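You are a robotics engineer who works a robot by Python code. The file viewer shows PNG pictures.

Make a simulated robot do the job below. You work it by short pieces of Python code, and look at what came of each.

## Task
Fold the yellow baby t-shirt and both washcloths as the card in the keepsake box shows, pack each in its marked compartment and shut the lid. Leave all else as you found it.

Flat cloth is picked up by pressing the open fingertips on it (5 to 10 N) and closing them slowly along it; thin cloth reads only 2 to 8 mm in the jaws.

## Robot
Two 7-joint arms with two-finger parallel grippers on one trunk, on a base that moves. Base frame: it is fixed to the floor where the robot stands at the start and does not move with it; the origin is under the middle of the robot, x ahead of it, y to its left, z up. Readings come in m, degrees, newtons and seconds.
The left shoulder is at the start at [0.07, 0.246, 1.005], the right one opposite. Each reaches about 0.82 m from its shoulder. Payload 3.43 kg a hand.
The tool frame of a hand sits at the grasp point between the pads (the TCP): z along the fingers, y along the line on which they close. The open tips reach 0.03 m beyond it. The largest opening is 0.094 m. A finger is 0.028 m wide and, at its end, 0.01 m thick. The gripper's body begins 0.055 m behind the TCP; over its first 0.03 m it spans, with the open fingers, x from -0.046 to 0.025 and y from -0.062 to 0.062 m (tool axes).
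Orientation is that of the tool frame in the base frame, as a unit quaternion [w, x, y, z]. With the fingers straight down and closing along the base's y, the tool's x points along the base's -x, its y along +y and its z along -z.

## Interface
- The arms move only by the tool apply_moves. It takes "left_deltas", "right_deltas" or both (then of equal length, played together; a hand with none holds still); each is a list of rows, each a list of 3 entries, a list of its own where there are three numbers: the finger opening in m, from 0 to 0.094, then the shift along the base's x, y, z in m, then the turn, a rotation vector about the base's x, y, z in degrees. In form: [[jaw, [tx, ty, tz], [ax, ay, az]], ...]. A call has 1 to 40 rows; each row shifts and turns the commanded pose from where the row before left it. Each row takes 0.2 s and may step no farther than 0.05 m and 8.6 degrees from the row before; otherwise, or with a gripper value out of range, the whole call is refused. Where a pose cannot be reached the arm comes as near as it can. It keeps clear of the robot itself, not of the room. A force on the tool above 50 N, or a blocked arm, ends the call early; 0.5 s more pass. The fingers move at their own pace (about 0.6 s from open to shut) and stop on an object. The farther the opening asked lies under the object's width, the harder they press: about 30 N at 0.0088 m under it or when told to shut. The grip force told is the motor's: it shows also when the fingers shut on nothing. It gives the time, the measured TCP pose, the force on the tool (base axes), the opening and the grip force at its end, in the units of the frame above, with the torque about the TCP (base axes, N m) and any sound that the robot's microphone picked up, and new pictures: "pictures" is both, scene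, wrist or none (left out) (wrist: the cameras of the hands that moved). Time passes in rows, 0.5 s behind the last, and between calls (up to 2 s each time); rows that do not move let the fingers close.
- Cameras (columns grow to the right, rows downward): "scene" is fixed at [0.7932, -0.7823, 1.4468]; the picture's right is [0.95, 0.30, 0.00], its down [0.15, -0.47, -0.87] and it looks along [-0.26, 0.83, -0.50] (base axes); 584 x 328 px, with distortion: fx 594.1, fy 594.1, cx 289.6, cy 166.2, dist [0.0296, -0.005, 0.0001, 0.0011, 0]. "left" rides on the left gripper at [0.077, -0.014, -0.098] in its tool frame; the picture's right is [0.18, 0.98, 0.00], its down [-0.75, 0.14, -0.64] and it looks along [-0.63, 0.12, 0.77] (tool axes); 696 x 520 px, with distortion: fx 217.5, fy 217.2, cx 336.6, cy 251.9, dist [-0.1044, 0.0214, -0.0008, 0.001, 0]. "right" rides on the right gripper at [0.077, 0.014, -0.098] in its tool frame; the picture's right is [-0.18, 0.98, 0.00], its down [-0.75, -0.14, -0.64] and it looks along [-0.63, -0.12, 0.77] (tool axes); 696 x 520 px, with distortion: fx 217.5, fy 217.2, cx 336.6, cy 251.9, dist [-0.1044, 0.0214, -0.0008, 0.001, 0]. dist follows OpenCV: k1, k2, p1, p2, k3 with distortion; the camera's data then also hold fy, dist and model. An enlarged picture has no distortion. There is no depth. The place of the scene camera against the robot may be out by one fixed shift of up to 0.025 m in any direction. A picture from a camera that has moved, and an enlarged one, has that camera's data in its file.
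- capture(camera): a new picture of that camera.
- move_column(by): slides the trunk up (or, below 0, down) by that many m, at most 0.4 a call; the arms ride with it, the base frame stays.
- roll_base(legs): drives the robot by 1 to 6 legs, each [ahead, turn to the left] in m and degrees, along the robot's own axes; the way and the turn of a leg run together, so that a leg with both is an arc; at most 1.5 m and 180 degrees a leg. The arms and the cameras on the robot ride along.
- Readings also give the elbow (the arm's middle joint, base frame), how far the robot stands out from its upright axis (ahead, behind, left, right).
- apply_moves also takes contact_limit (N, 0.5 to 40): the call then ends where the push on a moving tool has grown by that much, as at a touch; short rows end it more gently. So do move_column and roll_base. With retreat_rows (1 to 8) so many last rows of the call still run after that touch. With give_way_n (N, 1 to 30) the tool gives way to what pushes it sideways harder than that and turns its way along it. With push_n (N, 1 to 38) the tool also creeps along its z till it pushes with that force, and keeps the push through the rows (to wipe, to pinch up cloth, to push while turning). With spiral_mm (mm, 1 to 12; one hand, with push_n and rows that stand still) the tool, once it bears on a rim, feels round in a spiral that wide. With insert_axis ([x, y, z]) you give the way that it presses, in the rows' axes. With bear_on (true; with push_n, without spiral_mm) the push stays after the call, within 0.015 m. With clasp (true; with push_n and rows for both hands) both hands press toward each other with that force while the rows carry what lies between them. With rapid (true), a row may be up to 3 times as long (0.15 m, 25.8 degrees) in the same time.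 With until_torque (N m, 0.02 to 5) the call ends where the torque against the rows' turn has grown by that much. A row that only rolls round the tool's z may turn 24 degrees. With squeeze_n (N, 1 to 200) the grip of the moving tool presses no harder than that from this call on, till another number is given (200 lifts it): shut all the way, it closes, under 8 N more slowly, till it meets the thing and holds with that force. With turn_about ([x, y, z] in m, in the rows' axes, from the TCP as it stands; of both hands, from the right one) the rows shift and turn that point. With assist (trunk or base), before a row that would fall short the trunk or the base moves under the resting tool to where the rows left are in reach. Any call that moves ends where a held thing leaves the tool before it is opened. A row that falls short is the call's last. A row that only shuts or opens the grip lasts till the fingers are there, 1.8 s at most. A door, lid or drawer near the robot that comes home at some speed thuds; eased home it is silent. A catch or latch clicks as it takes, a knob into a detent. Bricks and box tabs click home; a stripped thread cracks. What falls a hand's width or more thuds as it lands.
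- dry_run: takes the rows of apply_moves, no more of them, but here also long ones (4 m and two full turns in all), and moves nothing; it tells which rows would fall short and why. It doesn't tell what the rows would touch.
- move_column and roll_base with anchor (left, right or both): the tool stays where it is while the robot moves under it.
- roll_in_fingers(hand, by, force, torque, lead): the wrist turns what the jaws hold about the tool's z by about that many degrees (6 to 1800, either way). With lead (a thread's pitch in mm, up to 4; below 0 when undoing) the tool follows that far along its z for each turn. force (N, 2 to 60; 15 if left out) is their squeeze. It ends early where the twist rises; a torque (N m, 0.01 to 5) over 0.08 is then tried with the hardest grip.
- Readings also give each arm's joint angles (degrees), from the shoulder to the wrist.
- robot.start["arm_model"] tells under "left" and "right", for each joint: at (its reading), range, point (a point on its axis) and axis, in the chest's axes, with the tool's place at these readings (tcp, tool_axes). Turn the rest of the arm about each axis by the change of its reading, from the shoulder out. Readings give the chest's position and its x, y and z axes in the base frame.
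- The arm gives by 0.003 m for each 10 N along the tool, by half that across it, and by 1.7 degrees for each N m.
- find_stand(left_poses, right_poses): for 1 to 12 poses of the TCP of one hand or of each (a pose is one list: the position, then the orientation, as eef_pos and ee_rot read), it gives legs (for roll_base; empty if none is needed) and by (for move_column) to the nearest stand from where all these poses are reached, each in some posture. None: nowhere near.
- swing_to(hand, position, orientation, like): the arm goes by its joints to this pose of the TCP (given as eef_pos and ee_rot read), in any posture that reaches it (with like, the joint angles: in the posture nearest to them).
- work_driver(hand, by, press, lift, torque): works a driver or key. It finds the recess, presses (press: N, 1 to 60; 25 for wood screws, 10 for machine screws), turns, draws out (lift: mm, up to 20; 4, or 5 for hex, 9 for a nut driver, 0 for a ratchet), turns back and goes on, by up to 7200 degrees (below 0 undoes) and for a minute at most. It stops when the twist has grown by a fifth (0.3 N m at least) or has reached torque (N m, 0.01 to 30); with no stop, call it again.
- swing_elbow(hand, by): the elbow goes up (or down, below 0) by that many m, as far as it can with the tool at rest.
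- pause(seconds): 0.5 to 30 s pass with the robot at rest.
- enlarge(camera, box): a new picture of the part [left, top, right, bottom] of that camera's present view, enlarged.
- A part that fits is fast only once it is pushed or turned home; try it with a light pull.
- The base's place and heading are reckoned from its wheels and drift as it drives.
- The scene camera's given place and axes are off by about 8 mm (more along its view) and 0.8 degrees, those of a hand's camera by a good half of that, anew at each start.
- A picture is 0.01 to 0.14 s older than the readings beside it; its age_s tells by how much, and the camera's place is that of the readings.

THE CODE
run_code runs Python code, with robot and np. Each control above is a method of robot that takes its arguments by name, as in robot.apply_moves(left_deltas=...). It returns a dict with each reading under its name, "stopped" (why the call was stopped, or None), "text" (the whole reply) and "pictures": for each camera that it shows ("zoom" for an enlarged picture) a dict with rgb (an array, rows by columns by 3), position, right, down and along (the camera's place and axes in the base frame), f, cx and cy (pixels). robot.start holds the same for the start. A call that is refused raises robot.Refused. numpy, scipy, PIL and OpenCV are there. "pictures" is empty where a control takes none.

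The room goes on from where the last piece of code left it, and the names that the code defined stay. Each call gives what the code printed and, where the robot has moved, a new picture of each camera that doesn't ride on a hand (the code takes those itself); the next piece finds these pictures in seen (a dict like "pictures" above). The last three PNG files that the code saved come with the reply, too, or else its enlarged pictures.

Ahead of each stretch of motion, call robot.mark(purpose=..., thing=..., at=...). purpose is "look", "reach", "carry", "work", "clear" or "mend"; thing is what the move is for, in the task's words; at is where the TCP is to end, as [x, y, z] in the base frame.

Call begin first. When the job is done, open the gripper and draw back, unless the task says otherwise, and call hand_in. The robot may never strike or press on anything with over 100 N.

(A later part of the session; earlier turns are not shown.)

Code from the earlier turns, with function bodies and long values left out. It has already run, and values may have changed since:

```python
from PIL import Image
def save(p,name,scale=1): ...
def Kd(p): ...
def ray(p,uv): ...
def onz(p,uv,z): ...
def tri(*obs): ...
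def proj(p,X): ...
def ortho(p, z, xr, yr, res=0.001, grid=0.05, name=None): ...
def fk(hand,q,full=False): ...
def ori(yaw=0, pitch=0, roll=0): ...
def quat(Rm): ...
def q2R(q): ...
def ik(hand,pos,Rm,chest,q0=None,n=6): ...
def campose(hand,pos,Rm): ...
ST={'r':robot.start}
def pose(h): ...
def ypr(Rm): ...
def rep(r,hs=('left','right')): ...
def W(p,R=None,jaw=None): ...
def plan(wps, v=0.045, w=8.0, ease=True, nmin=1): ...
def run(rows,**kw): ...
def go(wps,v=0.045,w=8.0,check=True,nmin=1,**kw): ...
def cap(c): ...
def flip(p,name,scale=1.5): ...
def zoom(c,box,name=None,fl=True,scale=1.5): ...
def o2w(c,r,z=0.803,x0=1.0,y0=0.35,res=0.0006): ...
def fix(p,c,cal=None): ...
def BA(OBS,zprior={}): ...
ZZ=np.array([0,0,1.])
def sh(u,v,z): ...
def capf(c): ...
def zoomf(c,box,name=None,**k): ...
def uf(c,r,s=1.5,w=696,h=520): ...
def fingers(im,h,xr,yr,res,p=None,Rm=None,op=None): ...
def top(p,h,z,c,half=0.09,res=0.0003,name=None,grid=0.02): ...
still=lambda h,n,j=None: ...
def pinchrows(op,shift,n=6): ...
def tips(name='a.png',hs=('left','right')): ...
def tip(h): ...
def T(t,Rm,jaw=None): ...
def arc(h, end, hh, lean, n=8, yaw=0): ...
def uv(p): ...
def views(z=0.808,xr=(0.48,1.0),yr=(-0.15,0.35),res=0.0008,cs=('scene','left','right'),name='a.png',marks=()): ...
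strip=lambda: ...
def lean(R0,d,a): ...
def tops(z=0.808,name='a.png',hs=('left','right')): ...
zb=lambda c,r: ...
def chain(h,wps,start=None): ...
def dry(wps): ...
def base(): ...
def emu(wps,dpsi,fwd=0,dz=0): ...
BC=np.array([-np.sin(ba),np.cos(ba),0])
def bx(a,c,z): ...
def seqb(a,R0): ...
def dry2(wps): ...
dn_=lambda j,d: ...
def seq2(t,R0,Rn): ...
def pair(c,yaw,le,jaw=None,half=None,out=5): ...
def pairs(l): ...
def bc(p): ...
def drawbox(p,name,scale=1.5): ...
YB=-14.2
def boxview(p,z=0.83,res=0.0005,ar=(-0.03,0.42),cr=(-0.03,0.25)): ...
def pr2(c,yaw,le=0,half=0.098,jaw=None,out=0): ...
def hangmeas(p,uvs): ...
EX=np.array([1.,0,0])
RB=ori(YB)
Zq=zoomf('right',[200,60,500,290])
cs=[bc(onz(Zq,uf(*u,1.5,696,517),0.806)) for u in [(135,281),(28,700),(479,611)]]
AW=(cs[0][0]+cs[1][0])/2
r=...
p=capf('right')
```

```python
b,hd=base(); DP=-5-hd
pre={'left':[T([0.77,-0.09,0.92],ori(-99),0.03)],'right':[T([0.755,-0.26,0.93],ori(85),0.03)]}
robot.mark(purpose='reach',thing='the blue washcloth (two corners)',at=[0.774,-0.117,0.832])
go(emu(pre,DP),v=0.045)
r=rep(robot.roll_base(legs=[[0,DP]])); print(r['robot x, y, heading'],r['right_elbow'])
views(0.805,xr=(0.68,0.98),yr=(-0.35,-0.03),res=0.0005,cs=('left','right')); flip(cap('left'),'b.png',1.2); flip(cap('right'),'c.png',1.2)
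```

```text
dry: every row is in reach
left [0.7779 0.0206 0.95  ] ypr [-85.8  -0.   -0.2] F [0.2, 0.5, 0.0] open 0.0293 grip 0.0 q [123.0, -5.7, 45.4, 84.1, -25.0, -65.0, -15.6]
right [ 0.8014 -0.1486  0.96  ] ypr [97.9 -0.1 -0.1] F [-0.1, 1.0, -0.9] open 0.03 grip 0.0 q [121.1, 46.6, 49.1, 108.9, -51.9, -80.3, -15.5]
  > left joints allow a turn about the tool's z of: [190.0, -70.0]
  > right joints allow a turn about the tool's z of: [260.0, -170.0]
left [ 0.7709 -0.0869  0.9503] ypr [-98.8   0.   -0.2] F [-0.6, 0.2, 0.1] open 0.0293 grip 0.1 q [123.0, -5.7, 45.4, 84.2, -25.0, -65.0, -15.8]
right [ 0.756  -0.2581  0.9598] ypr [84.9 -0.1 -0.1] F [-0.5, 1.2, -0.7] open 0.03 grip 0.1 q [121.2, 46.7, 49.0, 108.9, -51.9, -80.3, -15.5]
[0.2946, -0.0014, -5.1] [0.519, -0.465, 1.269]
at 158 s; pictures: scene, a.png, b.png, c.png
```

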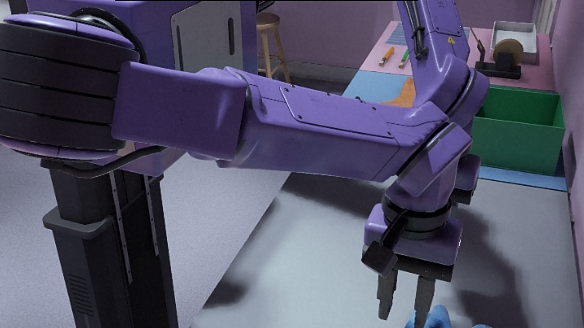

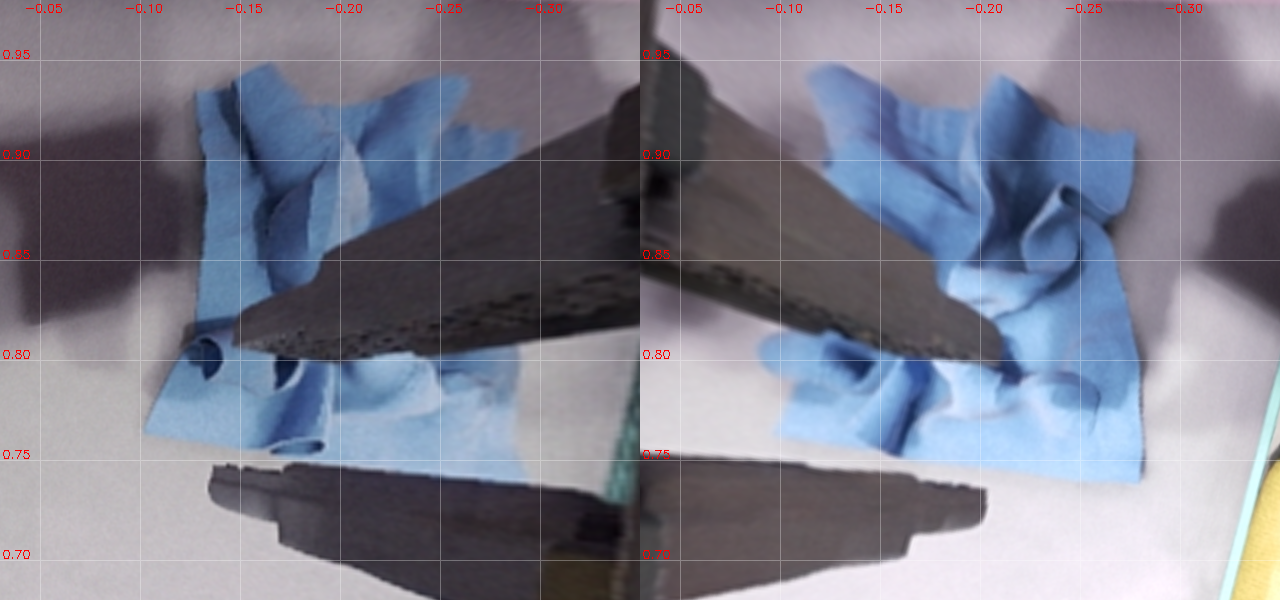

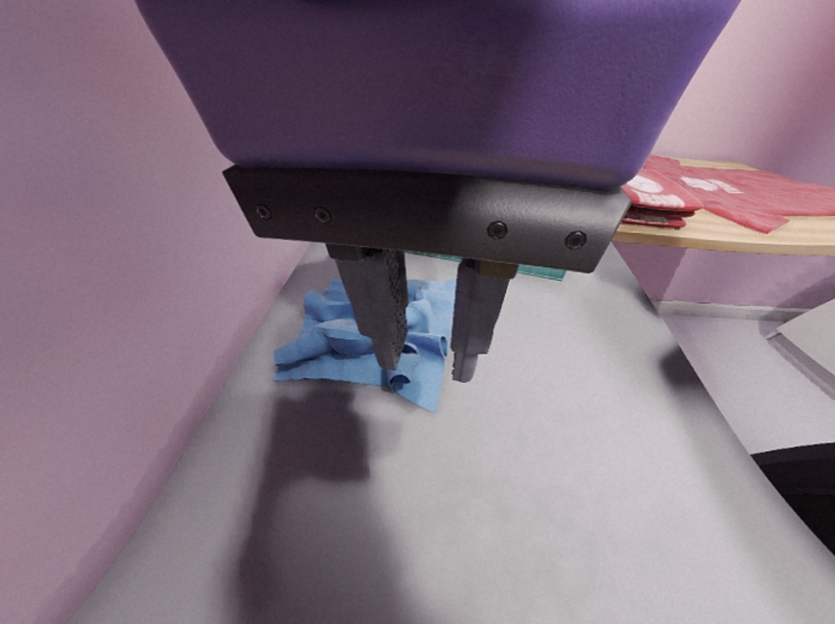

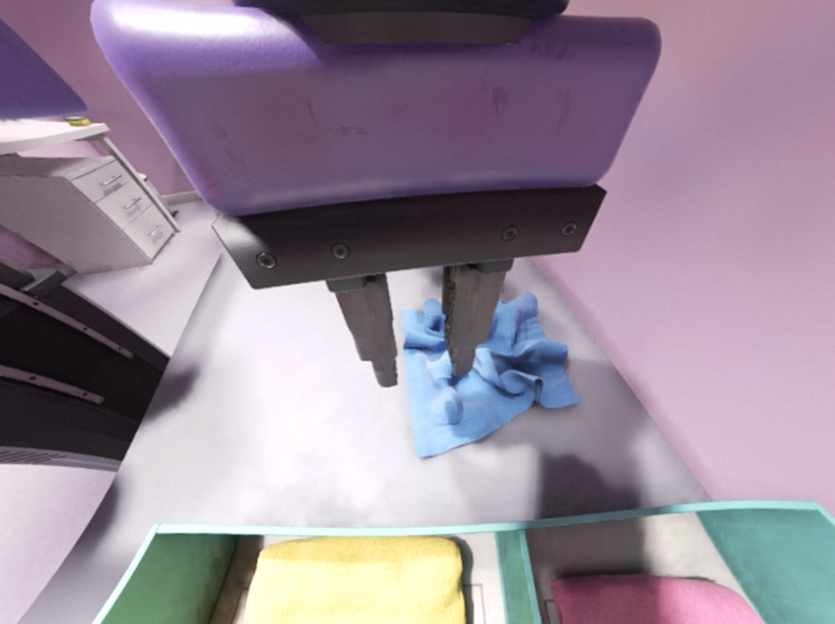

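```python
RLb=lean(ori(-97.5),-EX,1); RRb=lean(ori(84),-EX,1)
r=go({'left':[T([0.771,-0.119,0.85],RLb),T([0.7713,-0.122,0.806],RLb)],'right':[T([0.751,-0.263,0.85],RRb),T([0.751,-0.263,0.806],RRb)]},v=0.025); print(r['right_elbow'])
r=run({'left_deltas':still('left',4),'right_deltas':still('right',4)},push_n=7)
tops(0.804,'a.png'); tips('b.png')
```

```text
dry: every row is in reach
left [ 0.7703 -0.1226  0.8362] ypr [-97.9  -0.1   0.7] F [-0.1, 0.0, 0.9] open 0.0293 grip 0.1 q [105.7, -15.1, 41.1, 70.7, -34.4, -58.2, -13.2]
right [ 0.7502 -0.2635  0.836 ] ypr [83.8  0.2 -0.6] F [0.5, 1.5, -0.5] open 0.03 grip 0.1 q [105.9, 43.6, 45.7, 104.5, -69.2, -64.1, -16.2]
  > left joints allow a turn about the tool's z of: [180.0, -50.0]
  > right joints allow a turn about the tool's z of: [280.0, -160.0]
[0.548, -0.456, 1.215]
left [ 0.7699 -0.1224  0.8324] ypr [-97.7   0.    1.1] F [0.4, -0.5, 4.8] open 0.0294 grip 0.2 q [105.2, -15.4, 40.6, 70.3, -34.8, -57.5, -13.3]
right [ 0.75   -0.2635  0.8317] ypr [84.   0.1 -1.3] F [-1.4, 0.2, 8.1] open 0.0298 grip 0.1 q [105.4, 43.2, 45.3, 104.3, -70.5, -63.1, -15.9]
  > left joints allow a turn about the tool's z of: [180.0, -50.0]
  > right joints allow a turn about the tool's z of: [280.0, -160.0]
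at 161 s; pictures: scene, a.png, b.png
```

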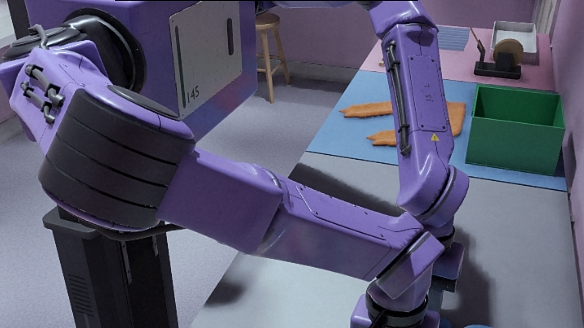

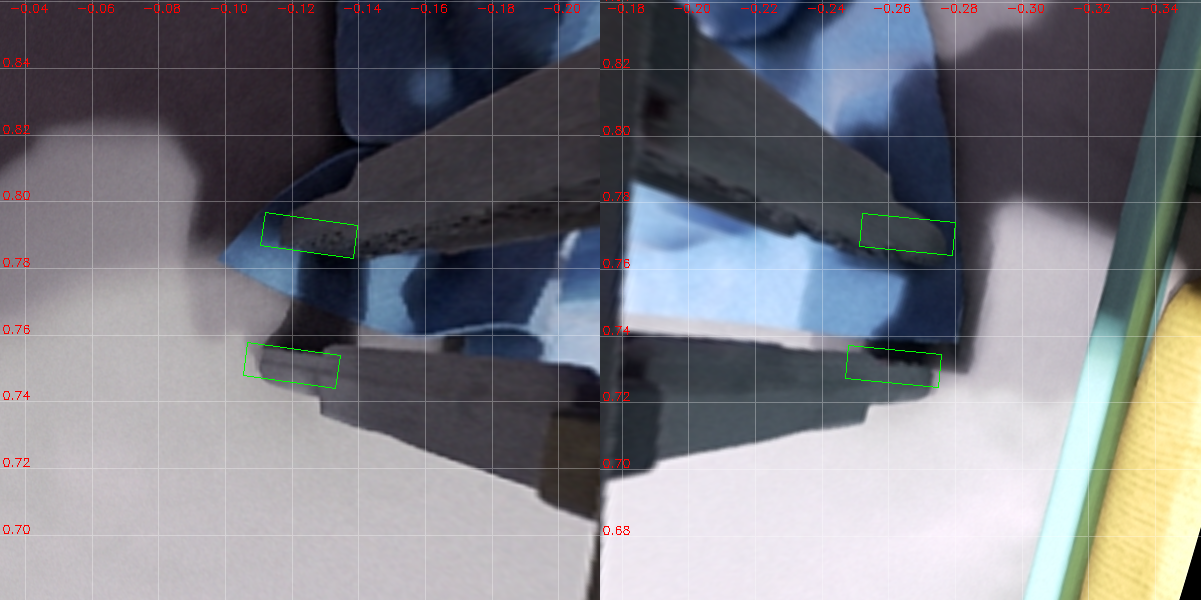

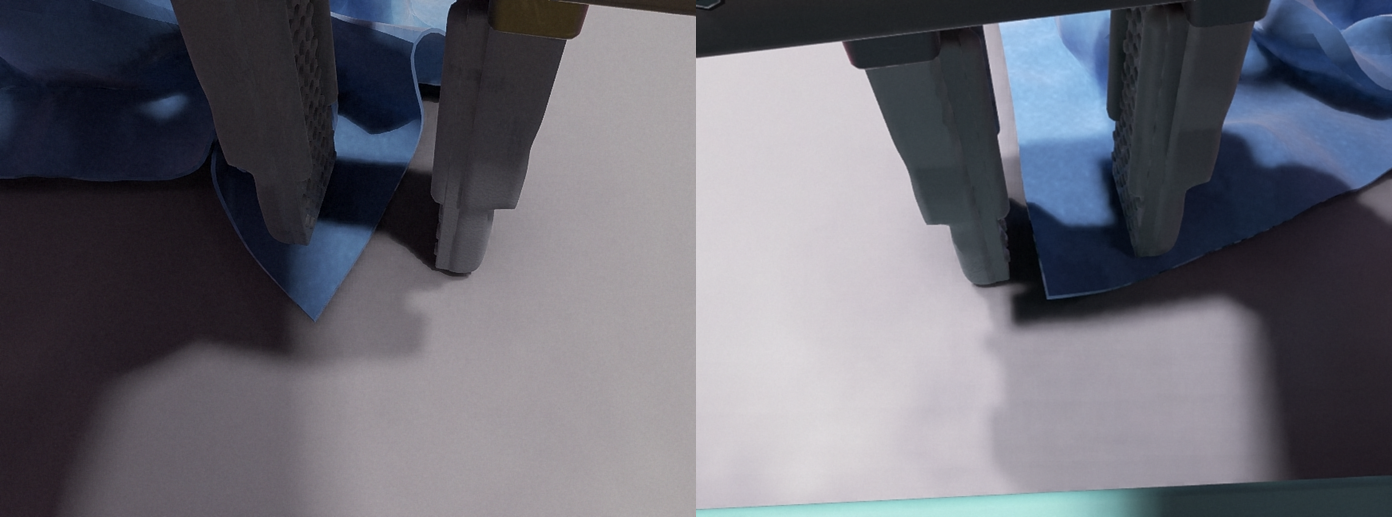

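```python
r=run({'left_deltas':pinchrows(0.03,[0,0,0],5),'right_deltas':pinchrows(0.03,[0,0,0],5)},push_n=7)
tips('b.png'); zoom('left',[290,170,390,245],'c.png',scale=1.2);
```

```text
left [ 0.7705 -0.1221  0.8322] ypr [-97.4   0.2   1.6] F [1.0, -0.9, 7.1] open 0.0 grip 0.9 q [105.7, -15.5, 40.3, 71.0, -35.3, -56.4, -12.8]
right [ 0.7509 -0.2631  0.832 ] ypr [84.1  0.1 -1.5] F [0.8, 0.8, 6.6] open 0.0027 grip 7.6 q [105.9, 43.0, 44.9, 104.4, -70.5, -62.5, -16.0]
  > left joints allow a turn about the tool's z of: [180.0, -50.0]
  > right joints allow a turn about the tool's z of: [280.0, -160.0]
at 168 s; pictures: scene, b.png, c.png
```

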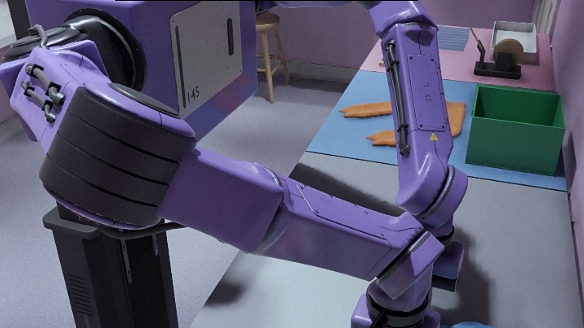

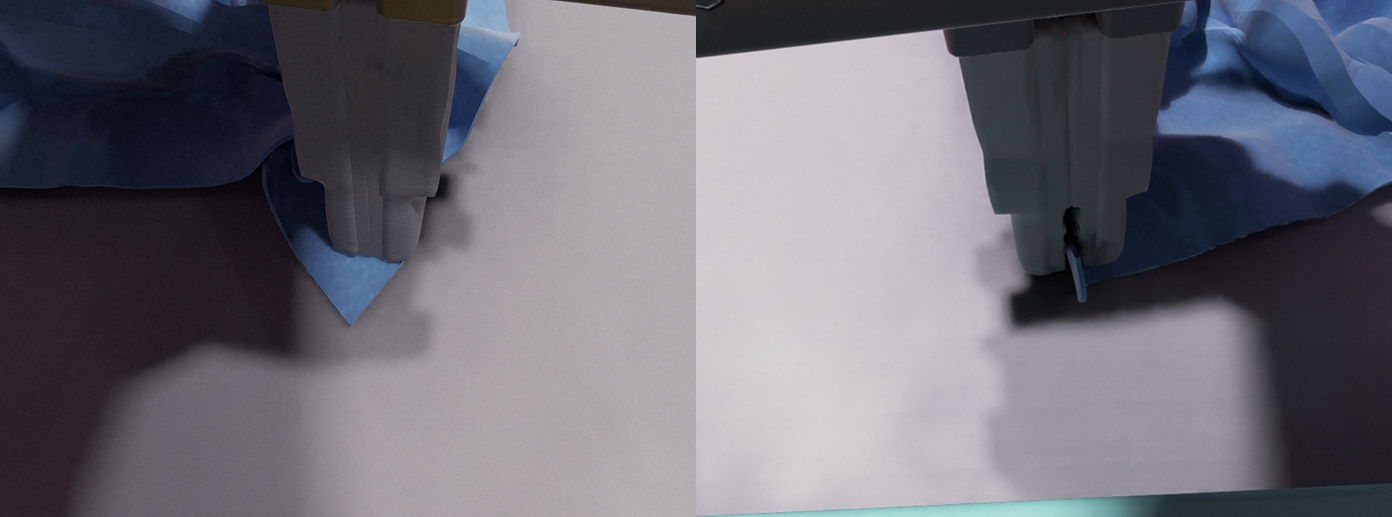

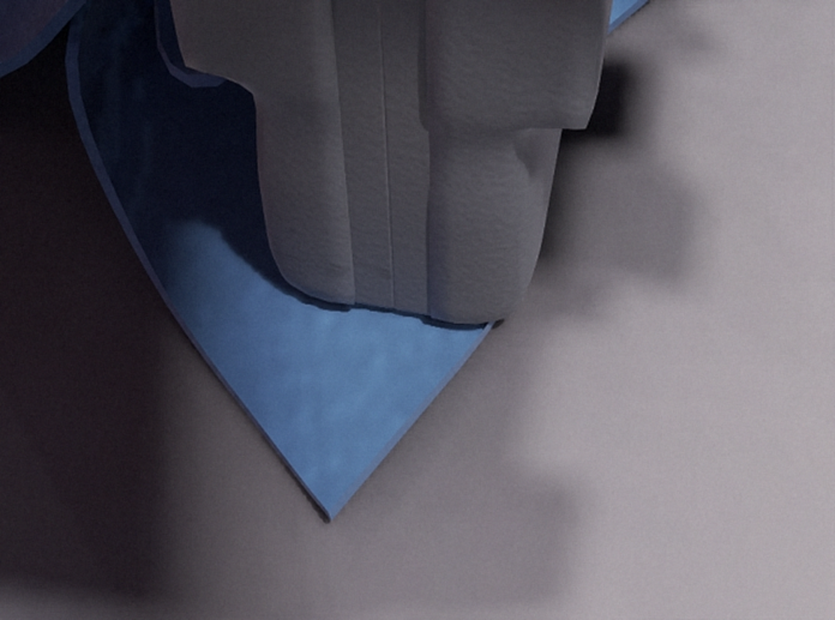

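```python
robot.mark(purpose='mend',thing='the blue washcloth (left corner)',at=[0.772,-0.122,0.832])
tl=tip('left'); RLb=ori(-113)
go({'left':[T(tl+ZZ*0.006,ori(-100),0.0),T(tl+ZZ*0.006+[0.002,0.0,0],RLb,0.027)]},v=0.004,w=4,check=False)
tops(0.804,'a.png',hs=('left',)); zoom('left',[260,150,420,270],'c.png',scale=1.2);
```

```text
left [ 0.7727 -0.1226  0.8359] ypr [-113.2   -0.5   -0.5] F [-0.4, 0.4, 0.2] open 0.0273 grip 0.1 q [103.1, -13.9, 43.6, 68.3, -35.8, -62.2, -27.8]
  > left joints allow a turn about the tool's z of: [160.0, -70.0]
at 170 s; pictures: scene, a.png, c.png
```

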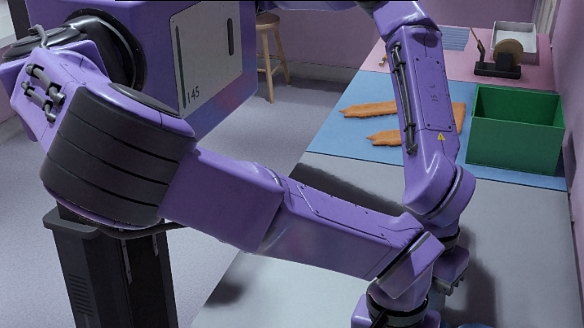

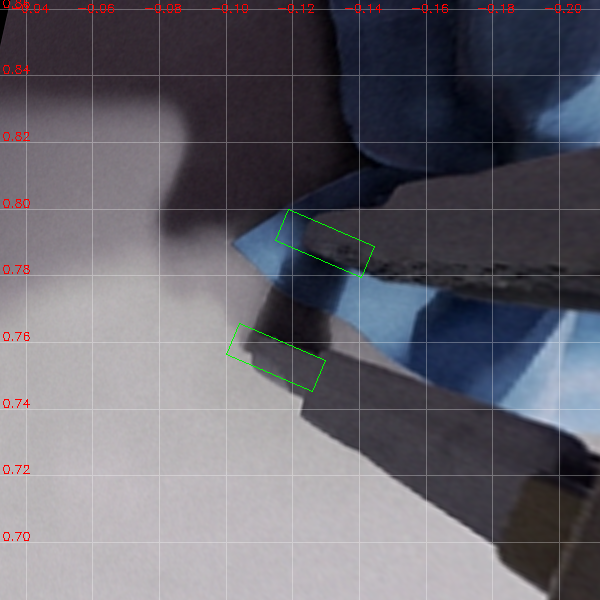

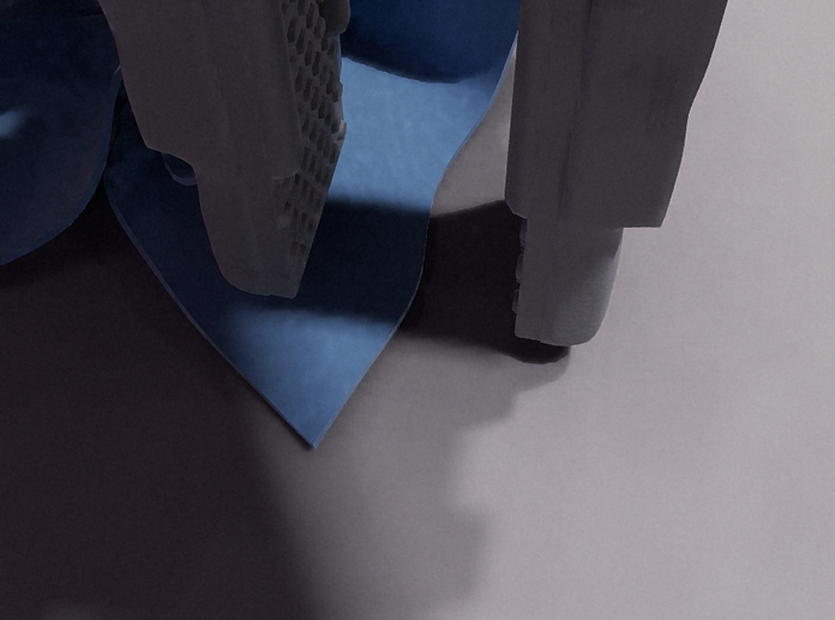

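```python
nn=np.array([np.cos(np.radians(-23)),np.sin(np.radians(-23)),0]); tl=tip('left')
go({'left':[T([tl[0],tl[1],0.8045],lean(RLb,nn,3))]},v=0.004,w=4,check=False)
r=run({'left_deltas':still('left',3)+[dn_(0.027,-nn*0.006)]*6},push_n=4)
tl=tip('left')
go({'left':[T(tl+ZZ*0.008,RLb),T([tl[0]+nn[0]*0.02,tl[1]+nn[1]*0.02,0.81],RLb,0.028)]},v=0.008,w=4,check=False)
tops(0.804,'a.png',hs=('left',)); zoom('left',[260,150,420,270],'c.png',scale=1.2);
```

```text
left [ 0.7745 -0.1226  0.8343] ypr [-113.2    0.3   -3.1] F [-1.1, 0.3, 1.3] open 0.0272 grip 0.1 q [101.0, -13.8, 44.4, 64.8, -33.0, -66.0, -29.6]
  > left joints allow a turn about the tool's z of: [160.0, -80.0]
left [ 0.7417 -0.1091  0.8337] ypr [-113.2    0.3   -2.8] F [1.4, -0.6, 4.0] open 0.0274 grip 1.0 q [106.2, -12.0, 43.2, 76.8, -36.0, -59.0, -26.0]
  > left joints allow a turn about the tool's z of: [160.0, -70.0]
left [ 0.7582 -0.1163  0.8388] ypr [-112.6   -0.1   -0.3] F [-0.7, 0.1, 0.3] open 0.0273 grip 0.0 q [106.3, -13.2, 42.8, 74.0, -36.2, -58.7, -26.0]
  > left joints allow a turn about the tool's z of: [160.0, -60.0]
at 175 s; pictures: scene, a.png, c.png
```

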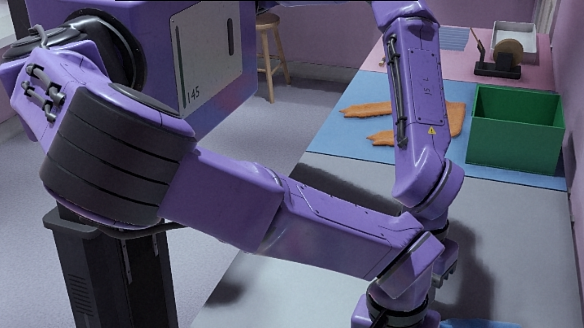

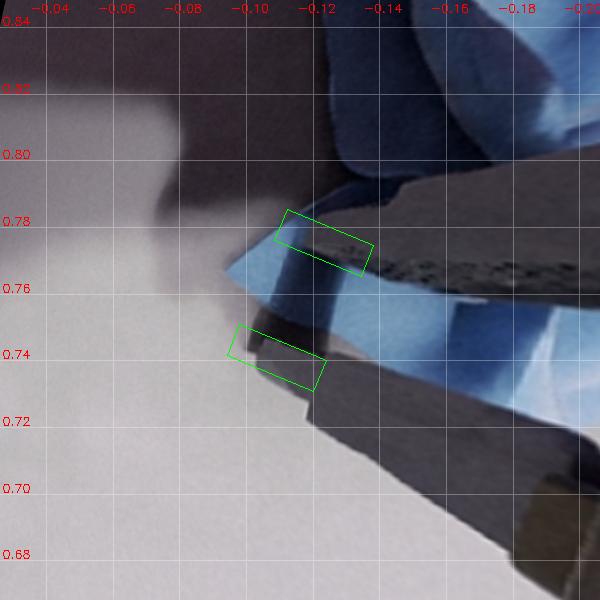

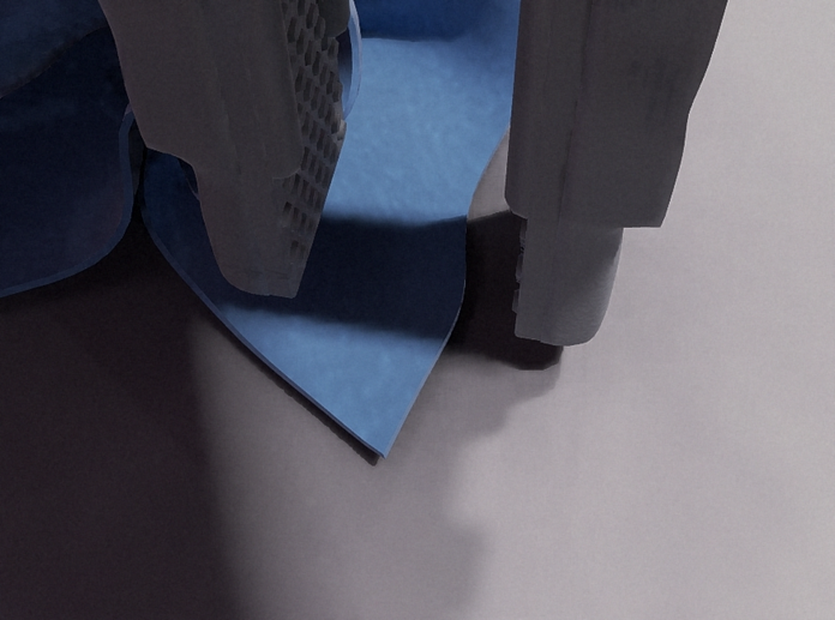

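```python
tl=tip('left'); c=np.array([tl[0],tl[1],0.0])+nn*0.0065
go({'left':[T(c+ZZ*0.809,lean(RLb,-nn,4),0.016),T(c+ZZ*0.8045,lean(RLb,-nn,4))]},v=0.004,w=3,check=False)
r=run({'left_deltas':still('left',4)+[dn_(0.020,nn*0.002),dn_(0.024,nn*0.002),dn_(0.029,nn*0.0025),dn_(0.029,[0,0,0])]},push_n=7)
tops(0.804,'a.png',hs=('left',)); zoom('left',[260,150,420,270],'c.png',scale=1.2);
```

```text
left [ 0.7623 -0.1175  0.8345] ypr [-113.2   -0.1    4. ] F [-0.1, -0.2, 0.9] open 0.0173 grip 0.0 q [108.0, -14.0, 40.9, 76.8, -41.0, -52.2, -24.7]
  > left joints allow a turn about the tool's z of: [160.0, -60.0]
left [ 0.7682 -0.1203  0.8324] ypr [-113.1   -0.2    4. ] F [-2.1, 0.9, 6.3] open 0.029 grip 0.0 q [106.7, -14.5, 40.7, 74.3, -40.3, -53.2, -25.5]
  > left joints allow a turn about the tool's z of: [160.0, -50.0]
at 178 s; pictures: scene, a.png, c.png
```

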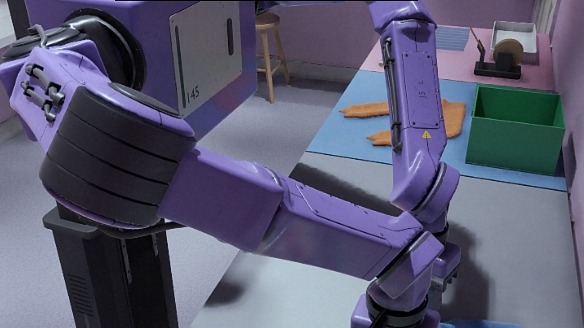

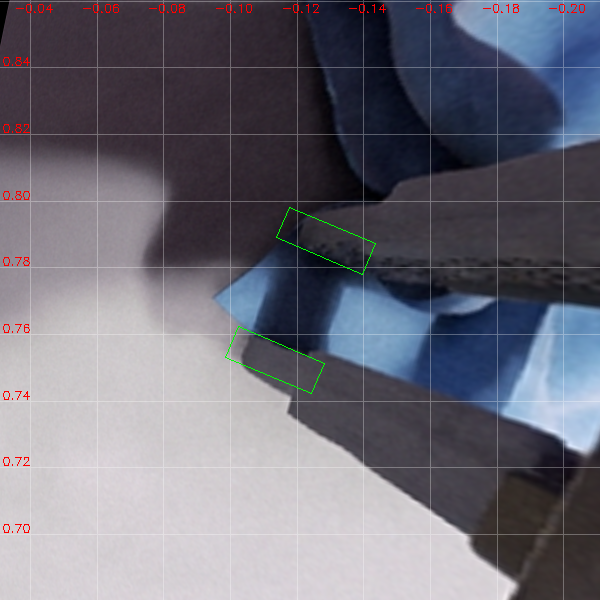

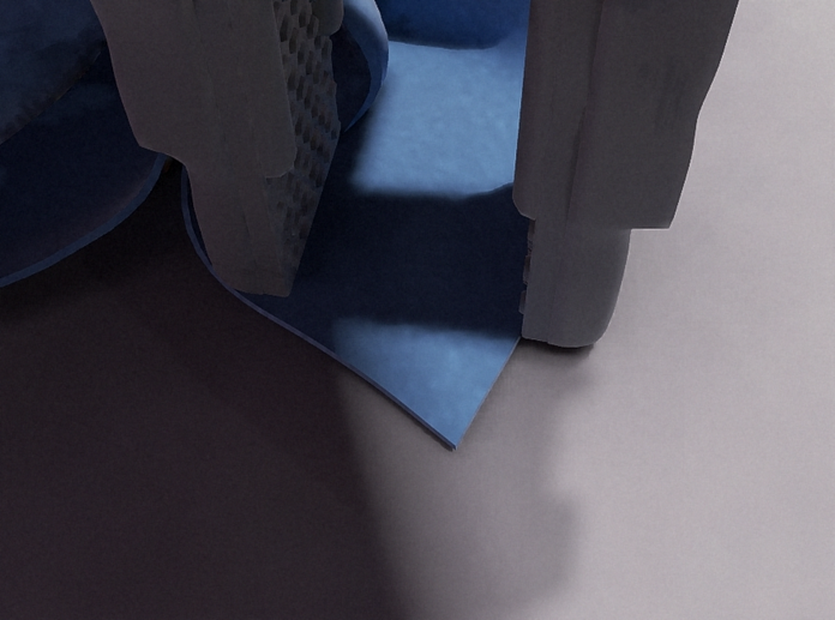

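```python
ax=np.cross(ZZ,nn)
rows=[[0.029,(nn*0.001).round(5).tolist(),(ax*1.9).round(3).tolist()]]*2+[dn_(0.029,[0,0,0])]+pinchrows(0.029,[0,0,0],5)
r=run({'left_deltas':rows},push_n=8)
tips('b.png')
```

```text
left [ 0.7713 -0.1216  0.8327] ypr [-113.     0.1    0.8] F [1.7, -0.3, 8.3] open 0.0 grip 1.1 q [104.2, -14.2, 42.1, 70.1, -36.3, -58.6, -28.1]
  > left joints allow a turn about the tool's z of: [160.0, -60.0]
at 186 s; pictures: scene, b.png
```

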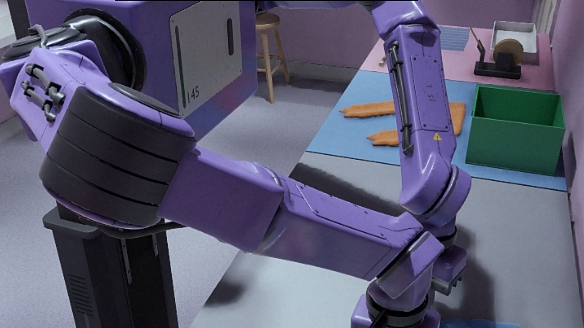

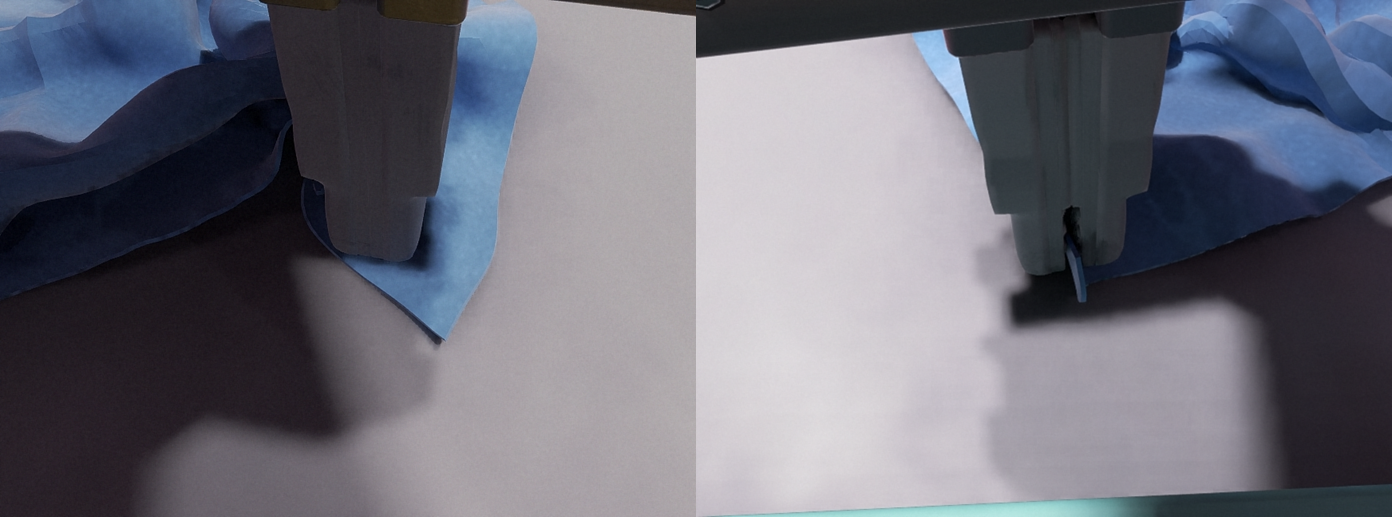

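```python
tl=tip('left'); c=np.array([tl[0],tl[1],0.0])
go({'left':[T(c+ZZ*0.809-nn*0.002,RLb,0.0),T(c+ZZ*0.811-nn*0.020,lean(RLb,-nn,4),0.038)]},v=0.006,w=3,check=False)
tops(0.804,'a.png',hs=('left',)); zoom('left',[260,150,420,270],'c.png',scale=1.2);
```

```text
left [ 0.7504 -0.1123  0.8379] ypr [-113.1   -0.4    3.6] F [0.0, 0.1, 0.0] open 0.0381 grip 0.1 q [110.4, -14.0, 40.5, 80.5, -40.8, -50.7, -23.5]
  > left joints allow a turn about the tool's z of: [170.0, -50.0]
at 188 s; pictures: scene, a.png, c.png
```

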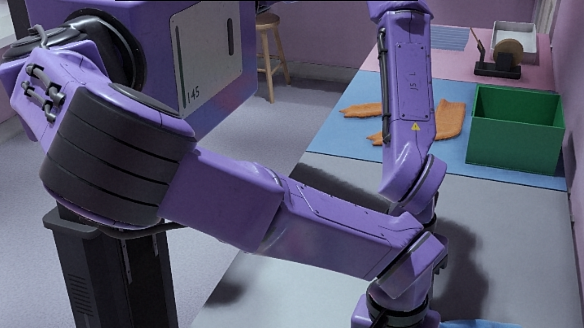

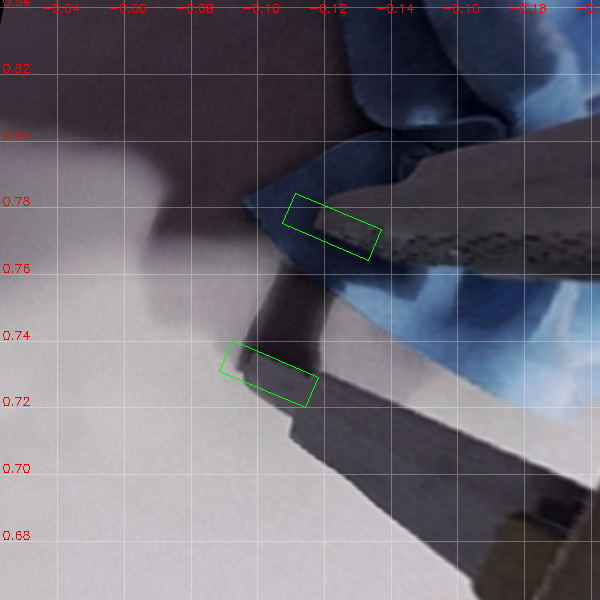

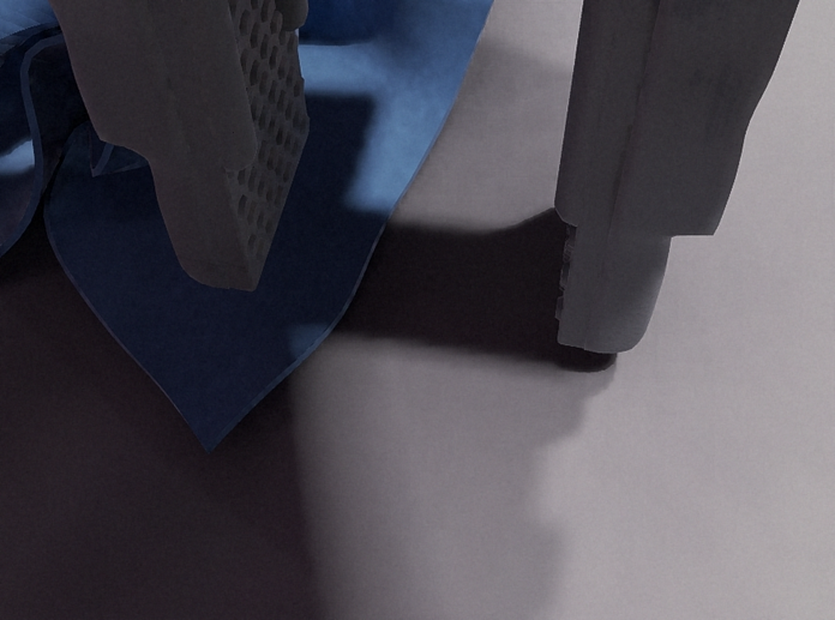

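```python
def FM(r,h='left'): return np.array(r[h+'_wrist_force']),np.array(r[h+'_moment'])
F0,M0=FM(ST['r']); print(F0,M0)
nn=np.array([np.cos(np.radians(-30)),np.sin(np.radians(-30)),0]); ax=np.cross(ZZ,nn); RLb=ori(-120)
def split(r):
    F,M=FM(r); F=F-F0; M=M-M0; s=-(M@ax+0.03*(F@nn))/F[2]; print('F',F,'M',M,'load at',round(s,4),'(inner is +)')
e=np.array([0.7595,-0.1165,0])   # point on the near edge, 3 cm from the corner
e=np.array([0.7645,-0.1115,0])
c=e+nn*(0.006+0.007)
go({'left':[T(c+ZZ*0.811,lean(RLb,-nn,5),0.014),T(c+ZZ*0.8085,lean(RLb,-nn,5))]},v=0.006,w=3,check=False)
tops(0.804,'a.png',hs=('left',)); zoom('left',[260,150,420,270],'c.png',scale=1.2);
```

```text
[0.  0.1 0. ] [-0.01  0.   -0.01]
left [ 0.7735 -0.1169  0.8377] ypr [-120.1    0.4    5.1] F [-0.2, 0.2, 0.0] open 0.014 grip 0.0 q [107.2, -12.3, 41.7, 76.0, -42.3, -51.8, -32.8]
  > left joints allow a turn about the tool's z of: [150.0, -70.0]
at 189 s; pictures: scene, a.png, c.png
```

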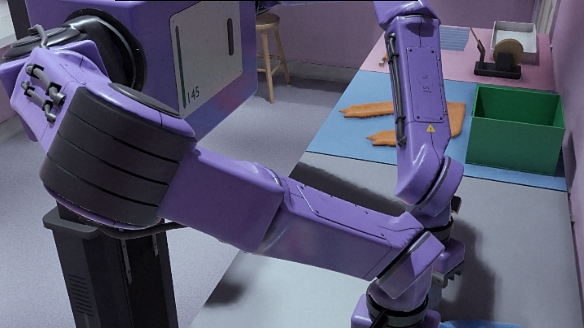

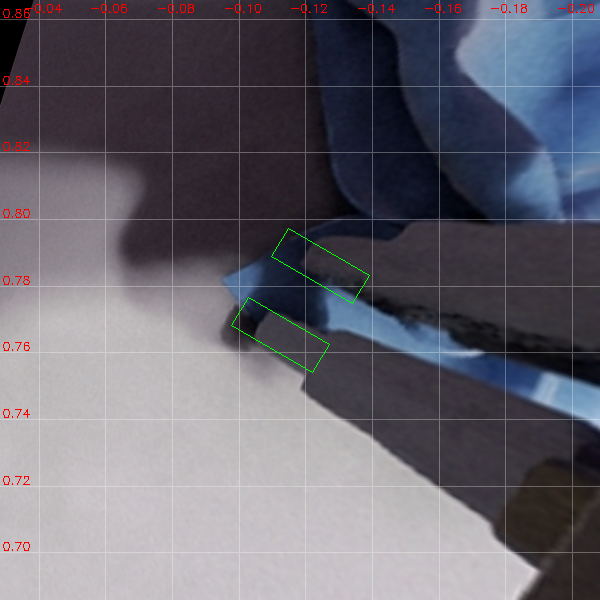

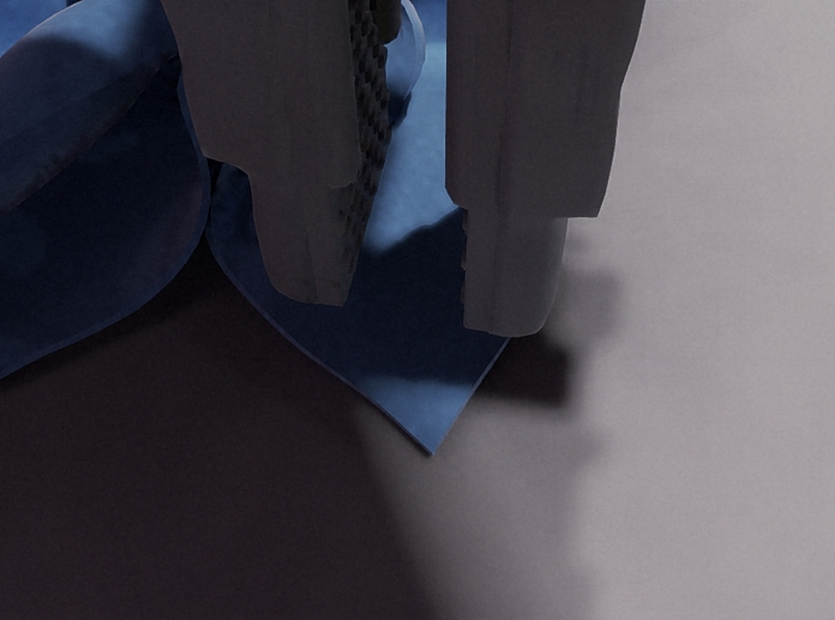

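```python
F0,M0=FM(ST['r']); print(F0,M0)
r=run({'left_deltas':[dn_(0.014,-ZZ*0.003+nn*0.001)]+still('left',4,0.014)+[dn_(0.019,nn*0.0025),dn_(0.024,nn*0.0025),dn_(0.030,nn*0.003)]+still('left',3,0.030)},push_n=8); split(r)
tops(0.804,'a.png',hs=('left',)); zoom('left',[260,150,420,270],'c.png',scale=1.2);
```

```text
[-0.2  0.2  0. ] [-0.01 -0.04  0.02]
left [ 0.7814 -0.1217  0.8331] ypr [-120.2    0.3    4.6] F [-2.2, 1.4, 7.8] open 0.0303 grip 0.1 q [104.9, -13.2, 41.7, 71.8, -40.9, -53.9, -34.5]
  > left joints allow a turn about the tool's z of: [150.0, -70.0]
F [-2.   1.2  7.8] M [ 0.06  0.2  -0.04] load at -0.0171 (inner is +)
at 192 s; pictures: scene, a.png, c.png
```

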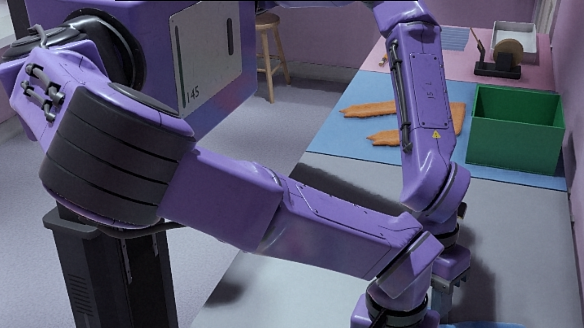

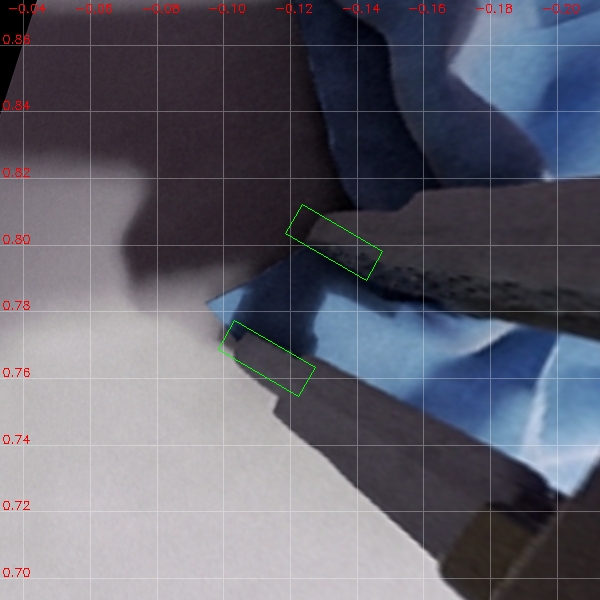

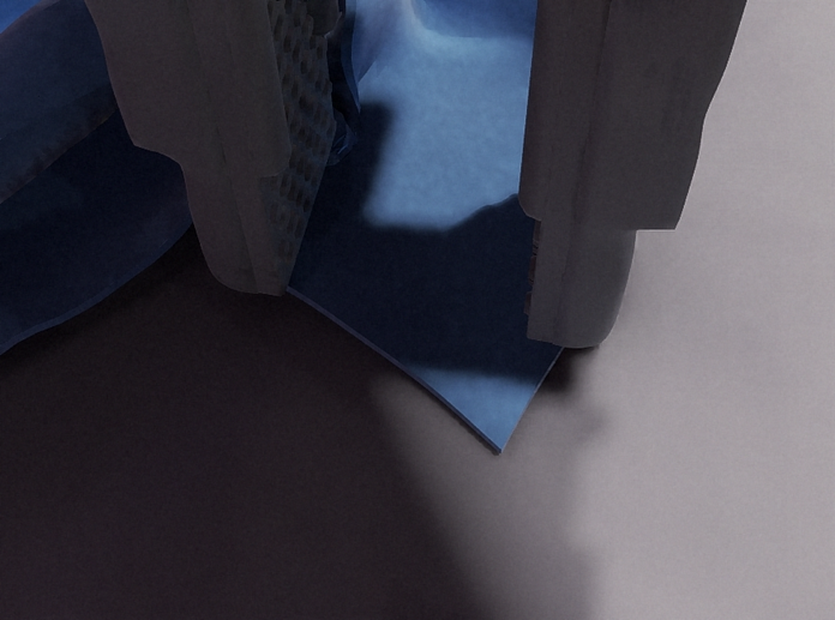

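```python
def split(r):
    F,M=FM(r); F=F-F0; M=M-M0; s=-(M@ax+0.03*(F@nn))/F[2]; print('F',F,'M',M,'load at',round(s,4),'(inner is +)'); return s
for k in range(4):
    r=run({'left_deltas':[[0.030,(nn*0.0006).round(5).tolist(),(ax*1.2).round(3).tolist()]]+still('left',3,0.030)},push_n=8); s=split(r)
    if s>-0.010: break
zoom('left',[260,150,420,270],'c.png',scale=1.2);
```

```text
left [ 0.7818 -0.1221  0.8328] ypr [-120.2    0.3    3.8] F [-1.7, 1.0, 7.3] open 0.0302 grip 0.0 q [104.3, -13.3, 42.0, 70.6, -39.9, -55.4, -35.0]
  > left joints allow a turn about the tool's z of: [150.0, -70.0]
F [-1.5  0.8  7.3] M [-0.02  0.11 -0.02] load at -0.0047 (inner is +)
at 193 s; pictures: scene, c.png
```

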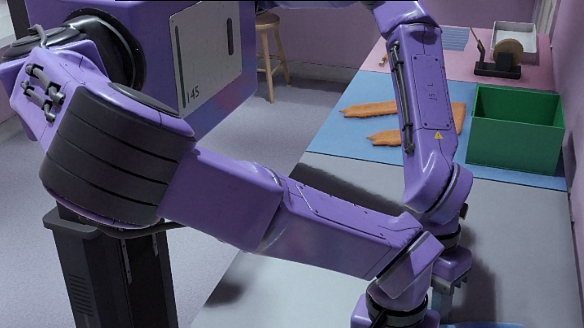

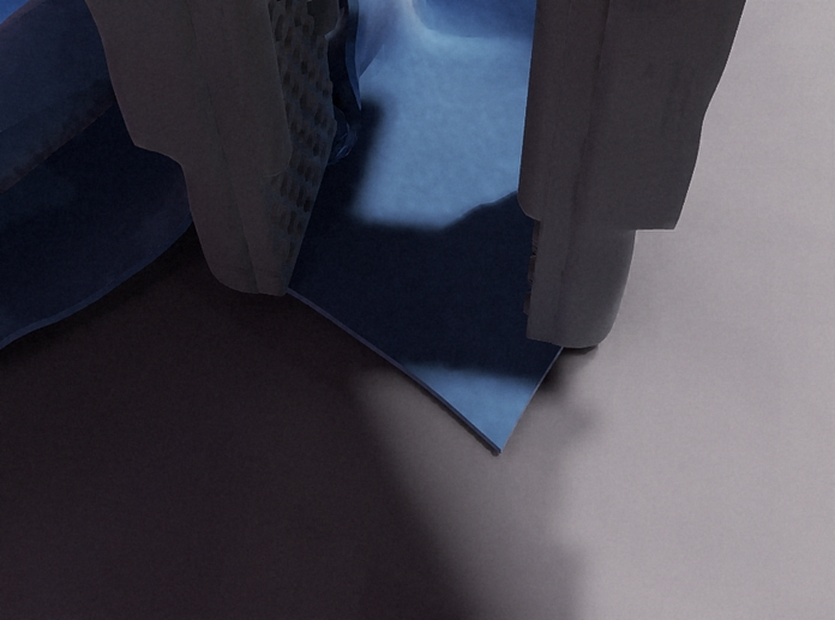

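```python
def tr_(j,a): return [j,(-nn*0.00052*a).round(5).tolist(),(-ax*a).round(3).tolist()]
r=run({'left_deltas':[tr_(0.025,0.7),tr_(0.020,0.9),tr_(0.015,1.2),tr_(0.009,1.2),tr_(0,0),tr_(0,0)]},push_n=8)
tips('b.png'); zoom('left',[260,150,420,270],'c.png',scale=1.2);
```

```text
left [ 0.7804 -0.1211  0.8326] ypr [-120.3    0.4    7.8] F [-1.2, 0.5, 7.9] open 0.0022 grip 29.7 q [107.1, -13.4, 40.2, 75.5, -44.6, -48.0, -32.7]
  > left joints allow a turn about the tool's z of: [150.0, -60.0]
at 195 s; pictures: scene, b.png, c.png
```

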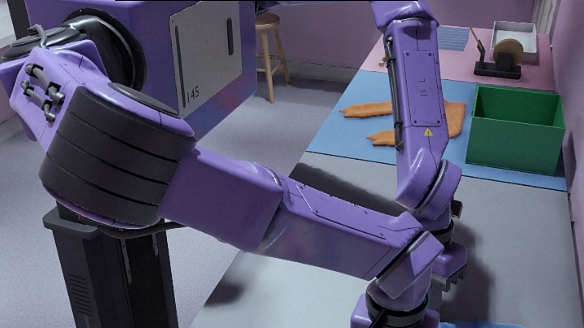

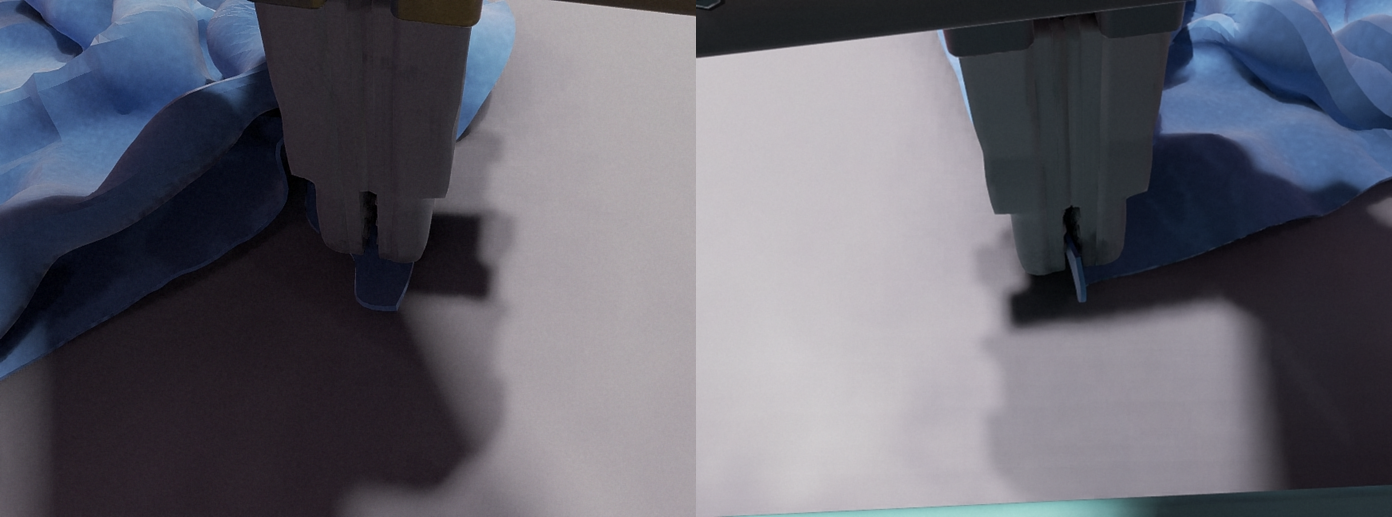

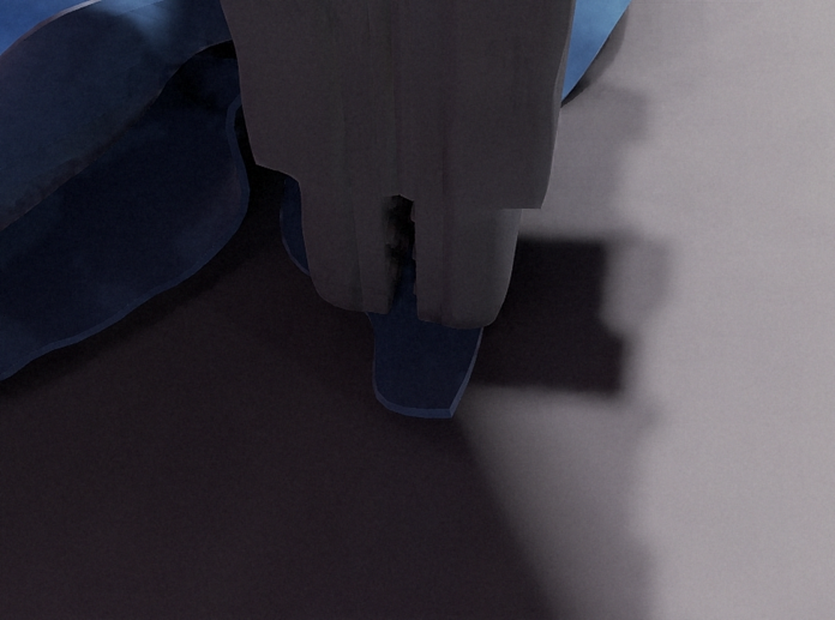

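```python
robot.mark(purpose='carry',thing='the blue washcloth (spread it out)',at=[0.875,0.06,0.845])
tl,tr=tip('left'),tip('right'); print(tl,tr)
lift=pairs([pr2([0.775,-0.185,0.87],80,half=0.078),pr2([0.775,-0.16,0.96],84,half=0.091),pr2([0.72,-0.10,1.05],88,half=0.096),pr2([0.66,-0.05,1.055],90,half=0.097)])
lift['left'][0]=T(lift['left'][0][0]-0.03*ZZ,ori(-110))
go(lift,v=0.03,w=6)
flip(cap('left'),'a.png',1.2); flip(cap('right'),'b.png',1.2); zoom('scene',[230,60,530,328],'c.png',scale=2);
```

```text
[ 0.7838 -0.1233  0.8029] [ 0.7513 -0.2629  0.802 ]
dry: every row is in reach
left [0.6602 0.0459 1.0826] ypr [-89.8   0.1   0.1] F [-0.1, -4.9, 0.1] open 0.0022 grip 30.3 q [157.3, 21.8, 45.2, 124.1, -17.3, -70.0, -4.6]
right [ 0.6594 -0.147   1.0812] ypr [89.7  0.1  0.4] F [-0.2, 6.1, -0.3] open 0.0026 grip 7.3 q [140.1, 38.8, 57.9, 123.9, -30.1, -87.9, -0.1]
  > left joints allow a turn about the tool's z of: [250.0, -190.0]
  > right joints allow a turn about the tool's z of: [210.0, -230.0]
at 201 s; pictures: scene, a.png, b.png, c.png
```

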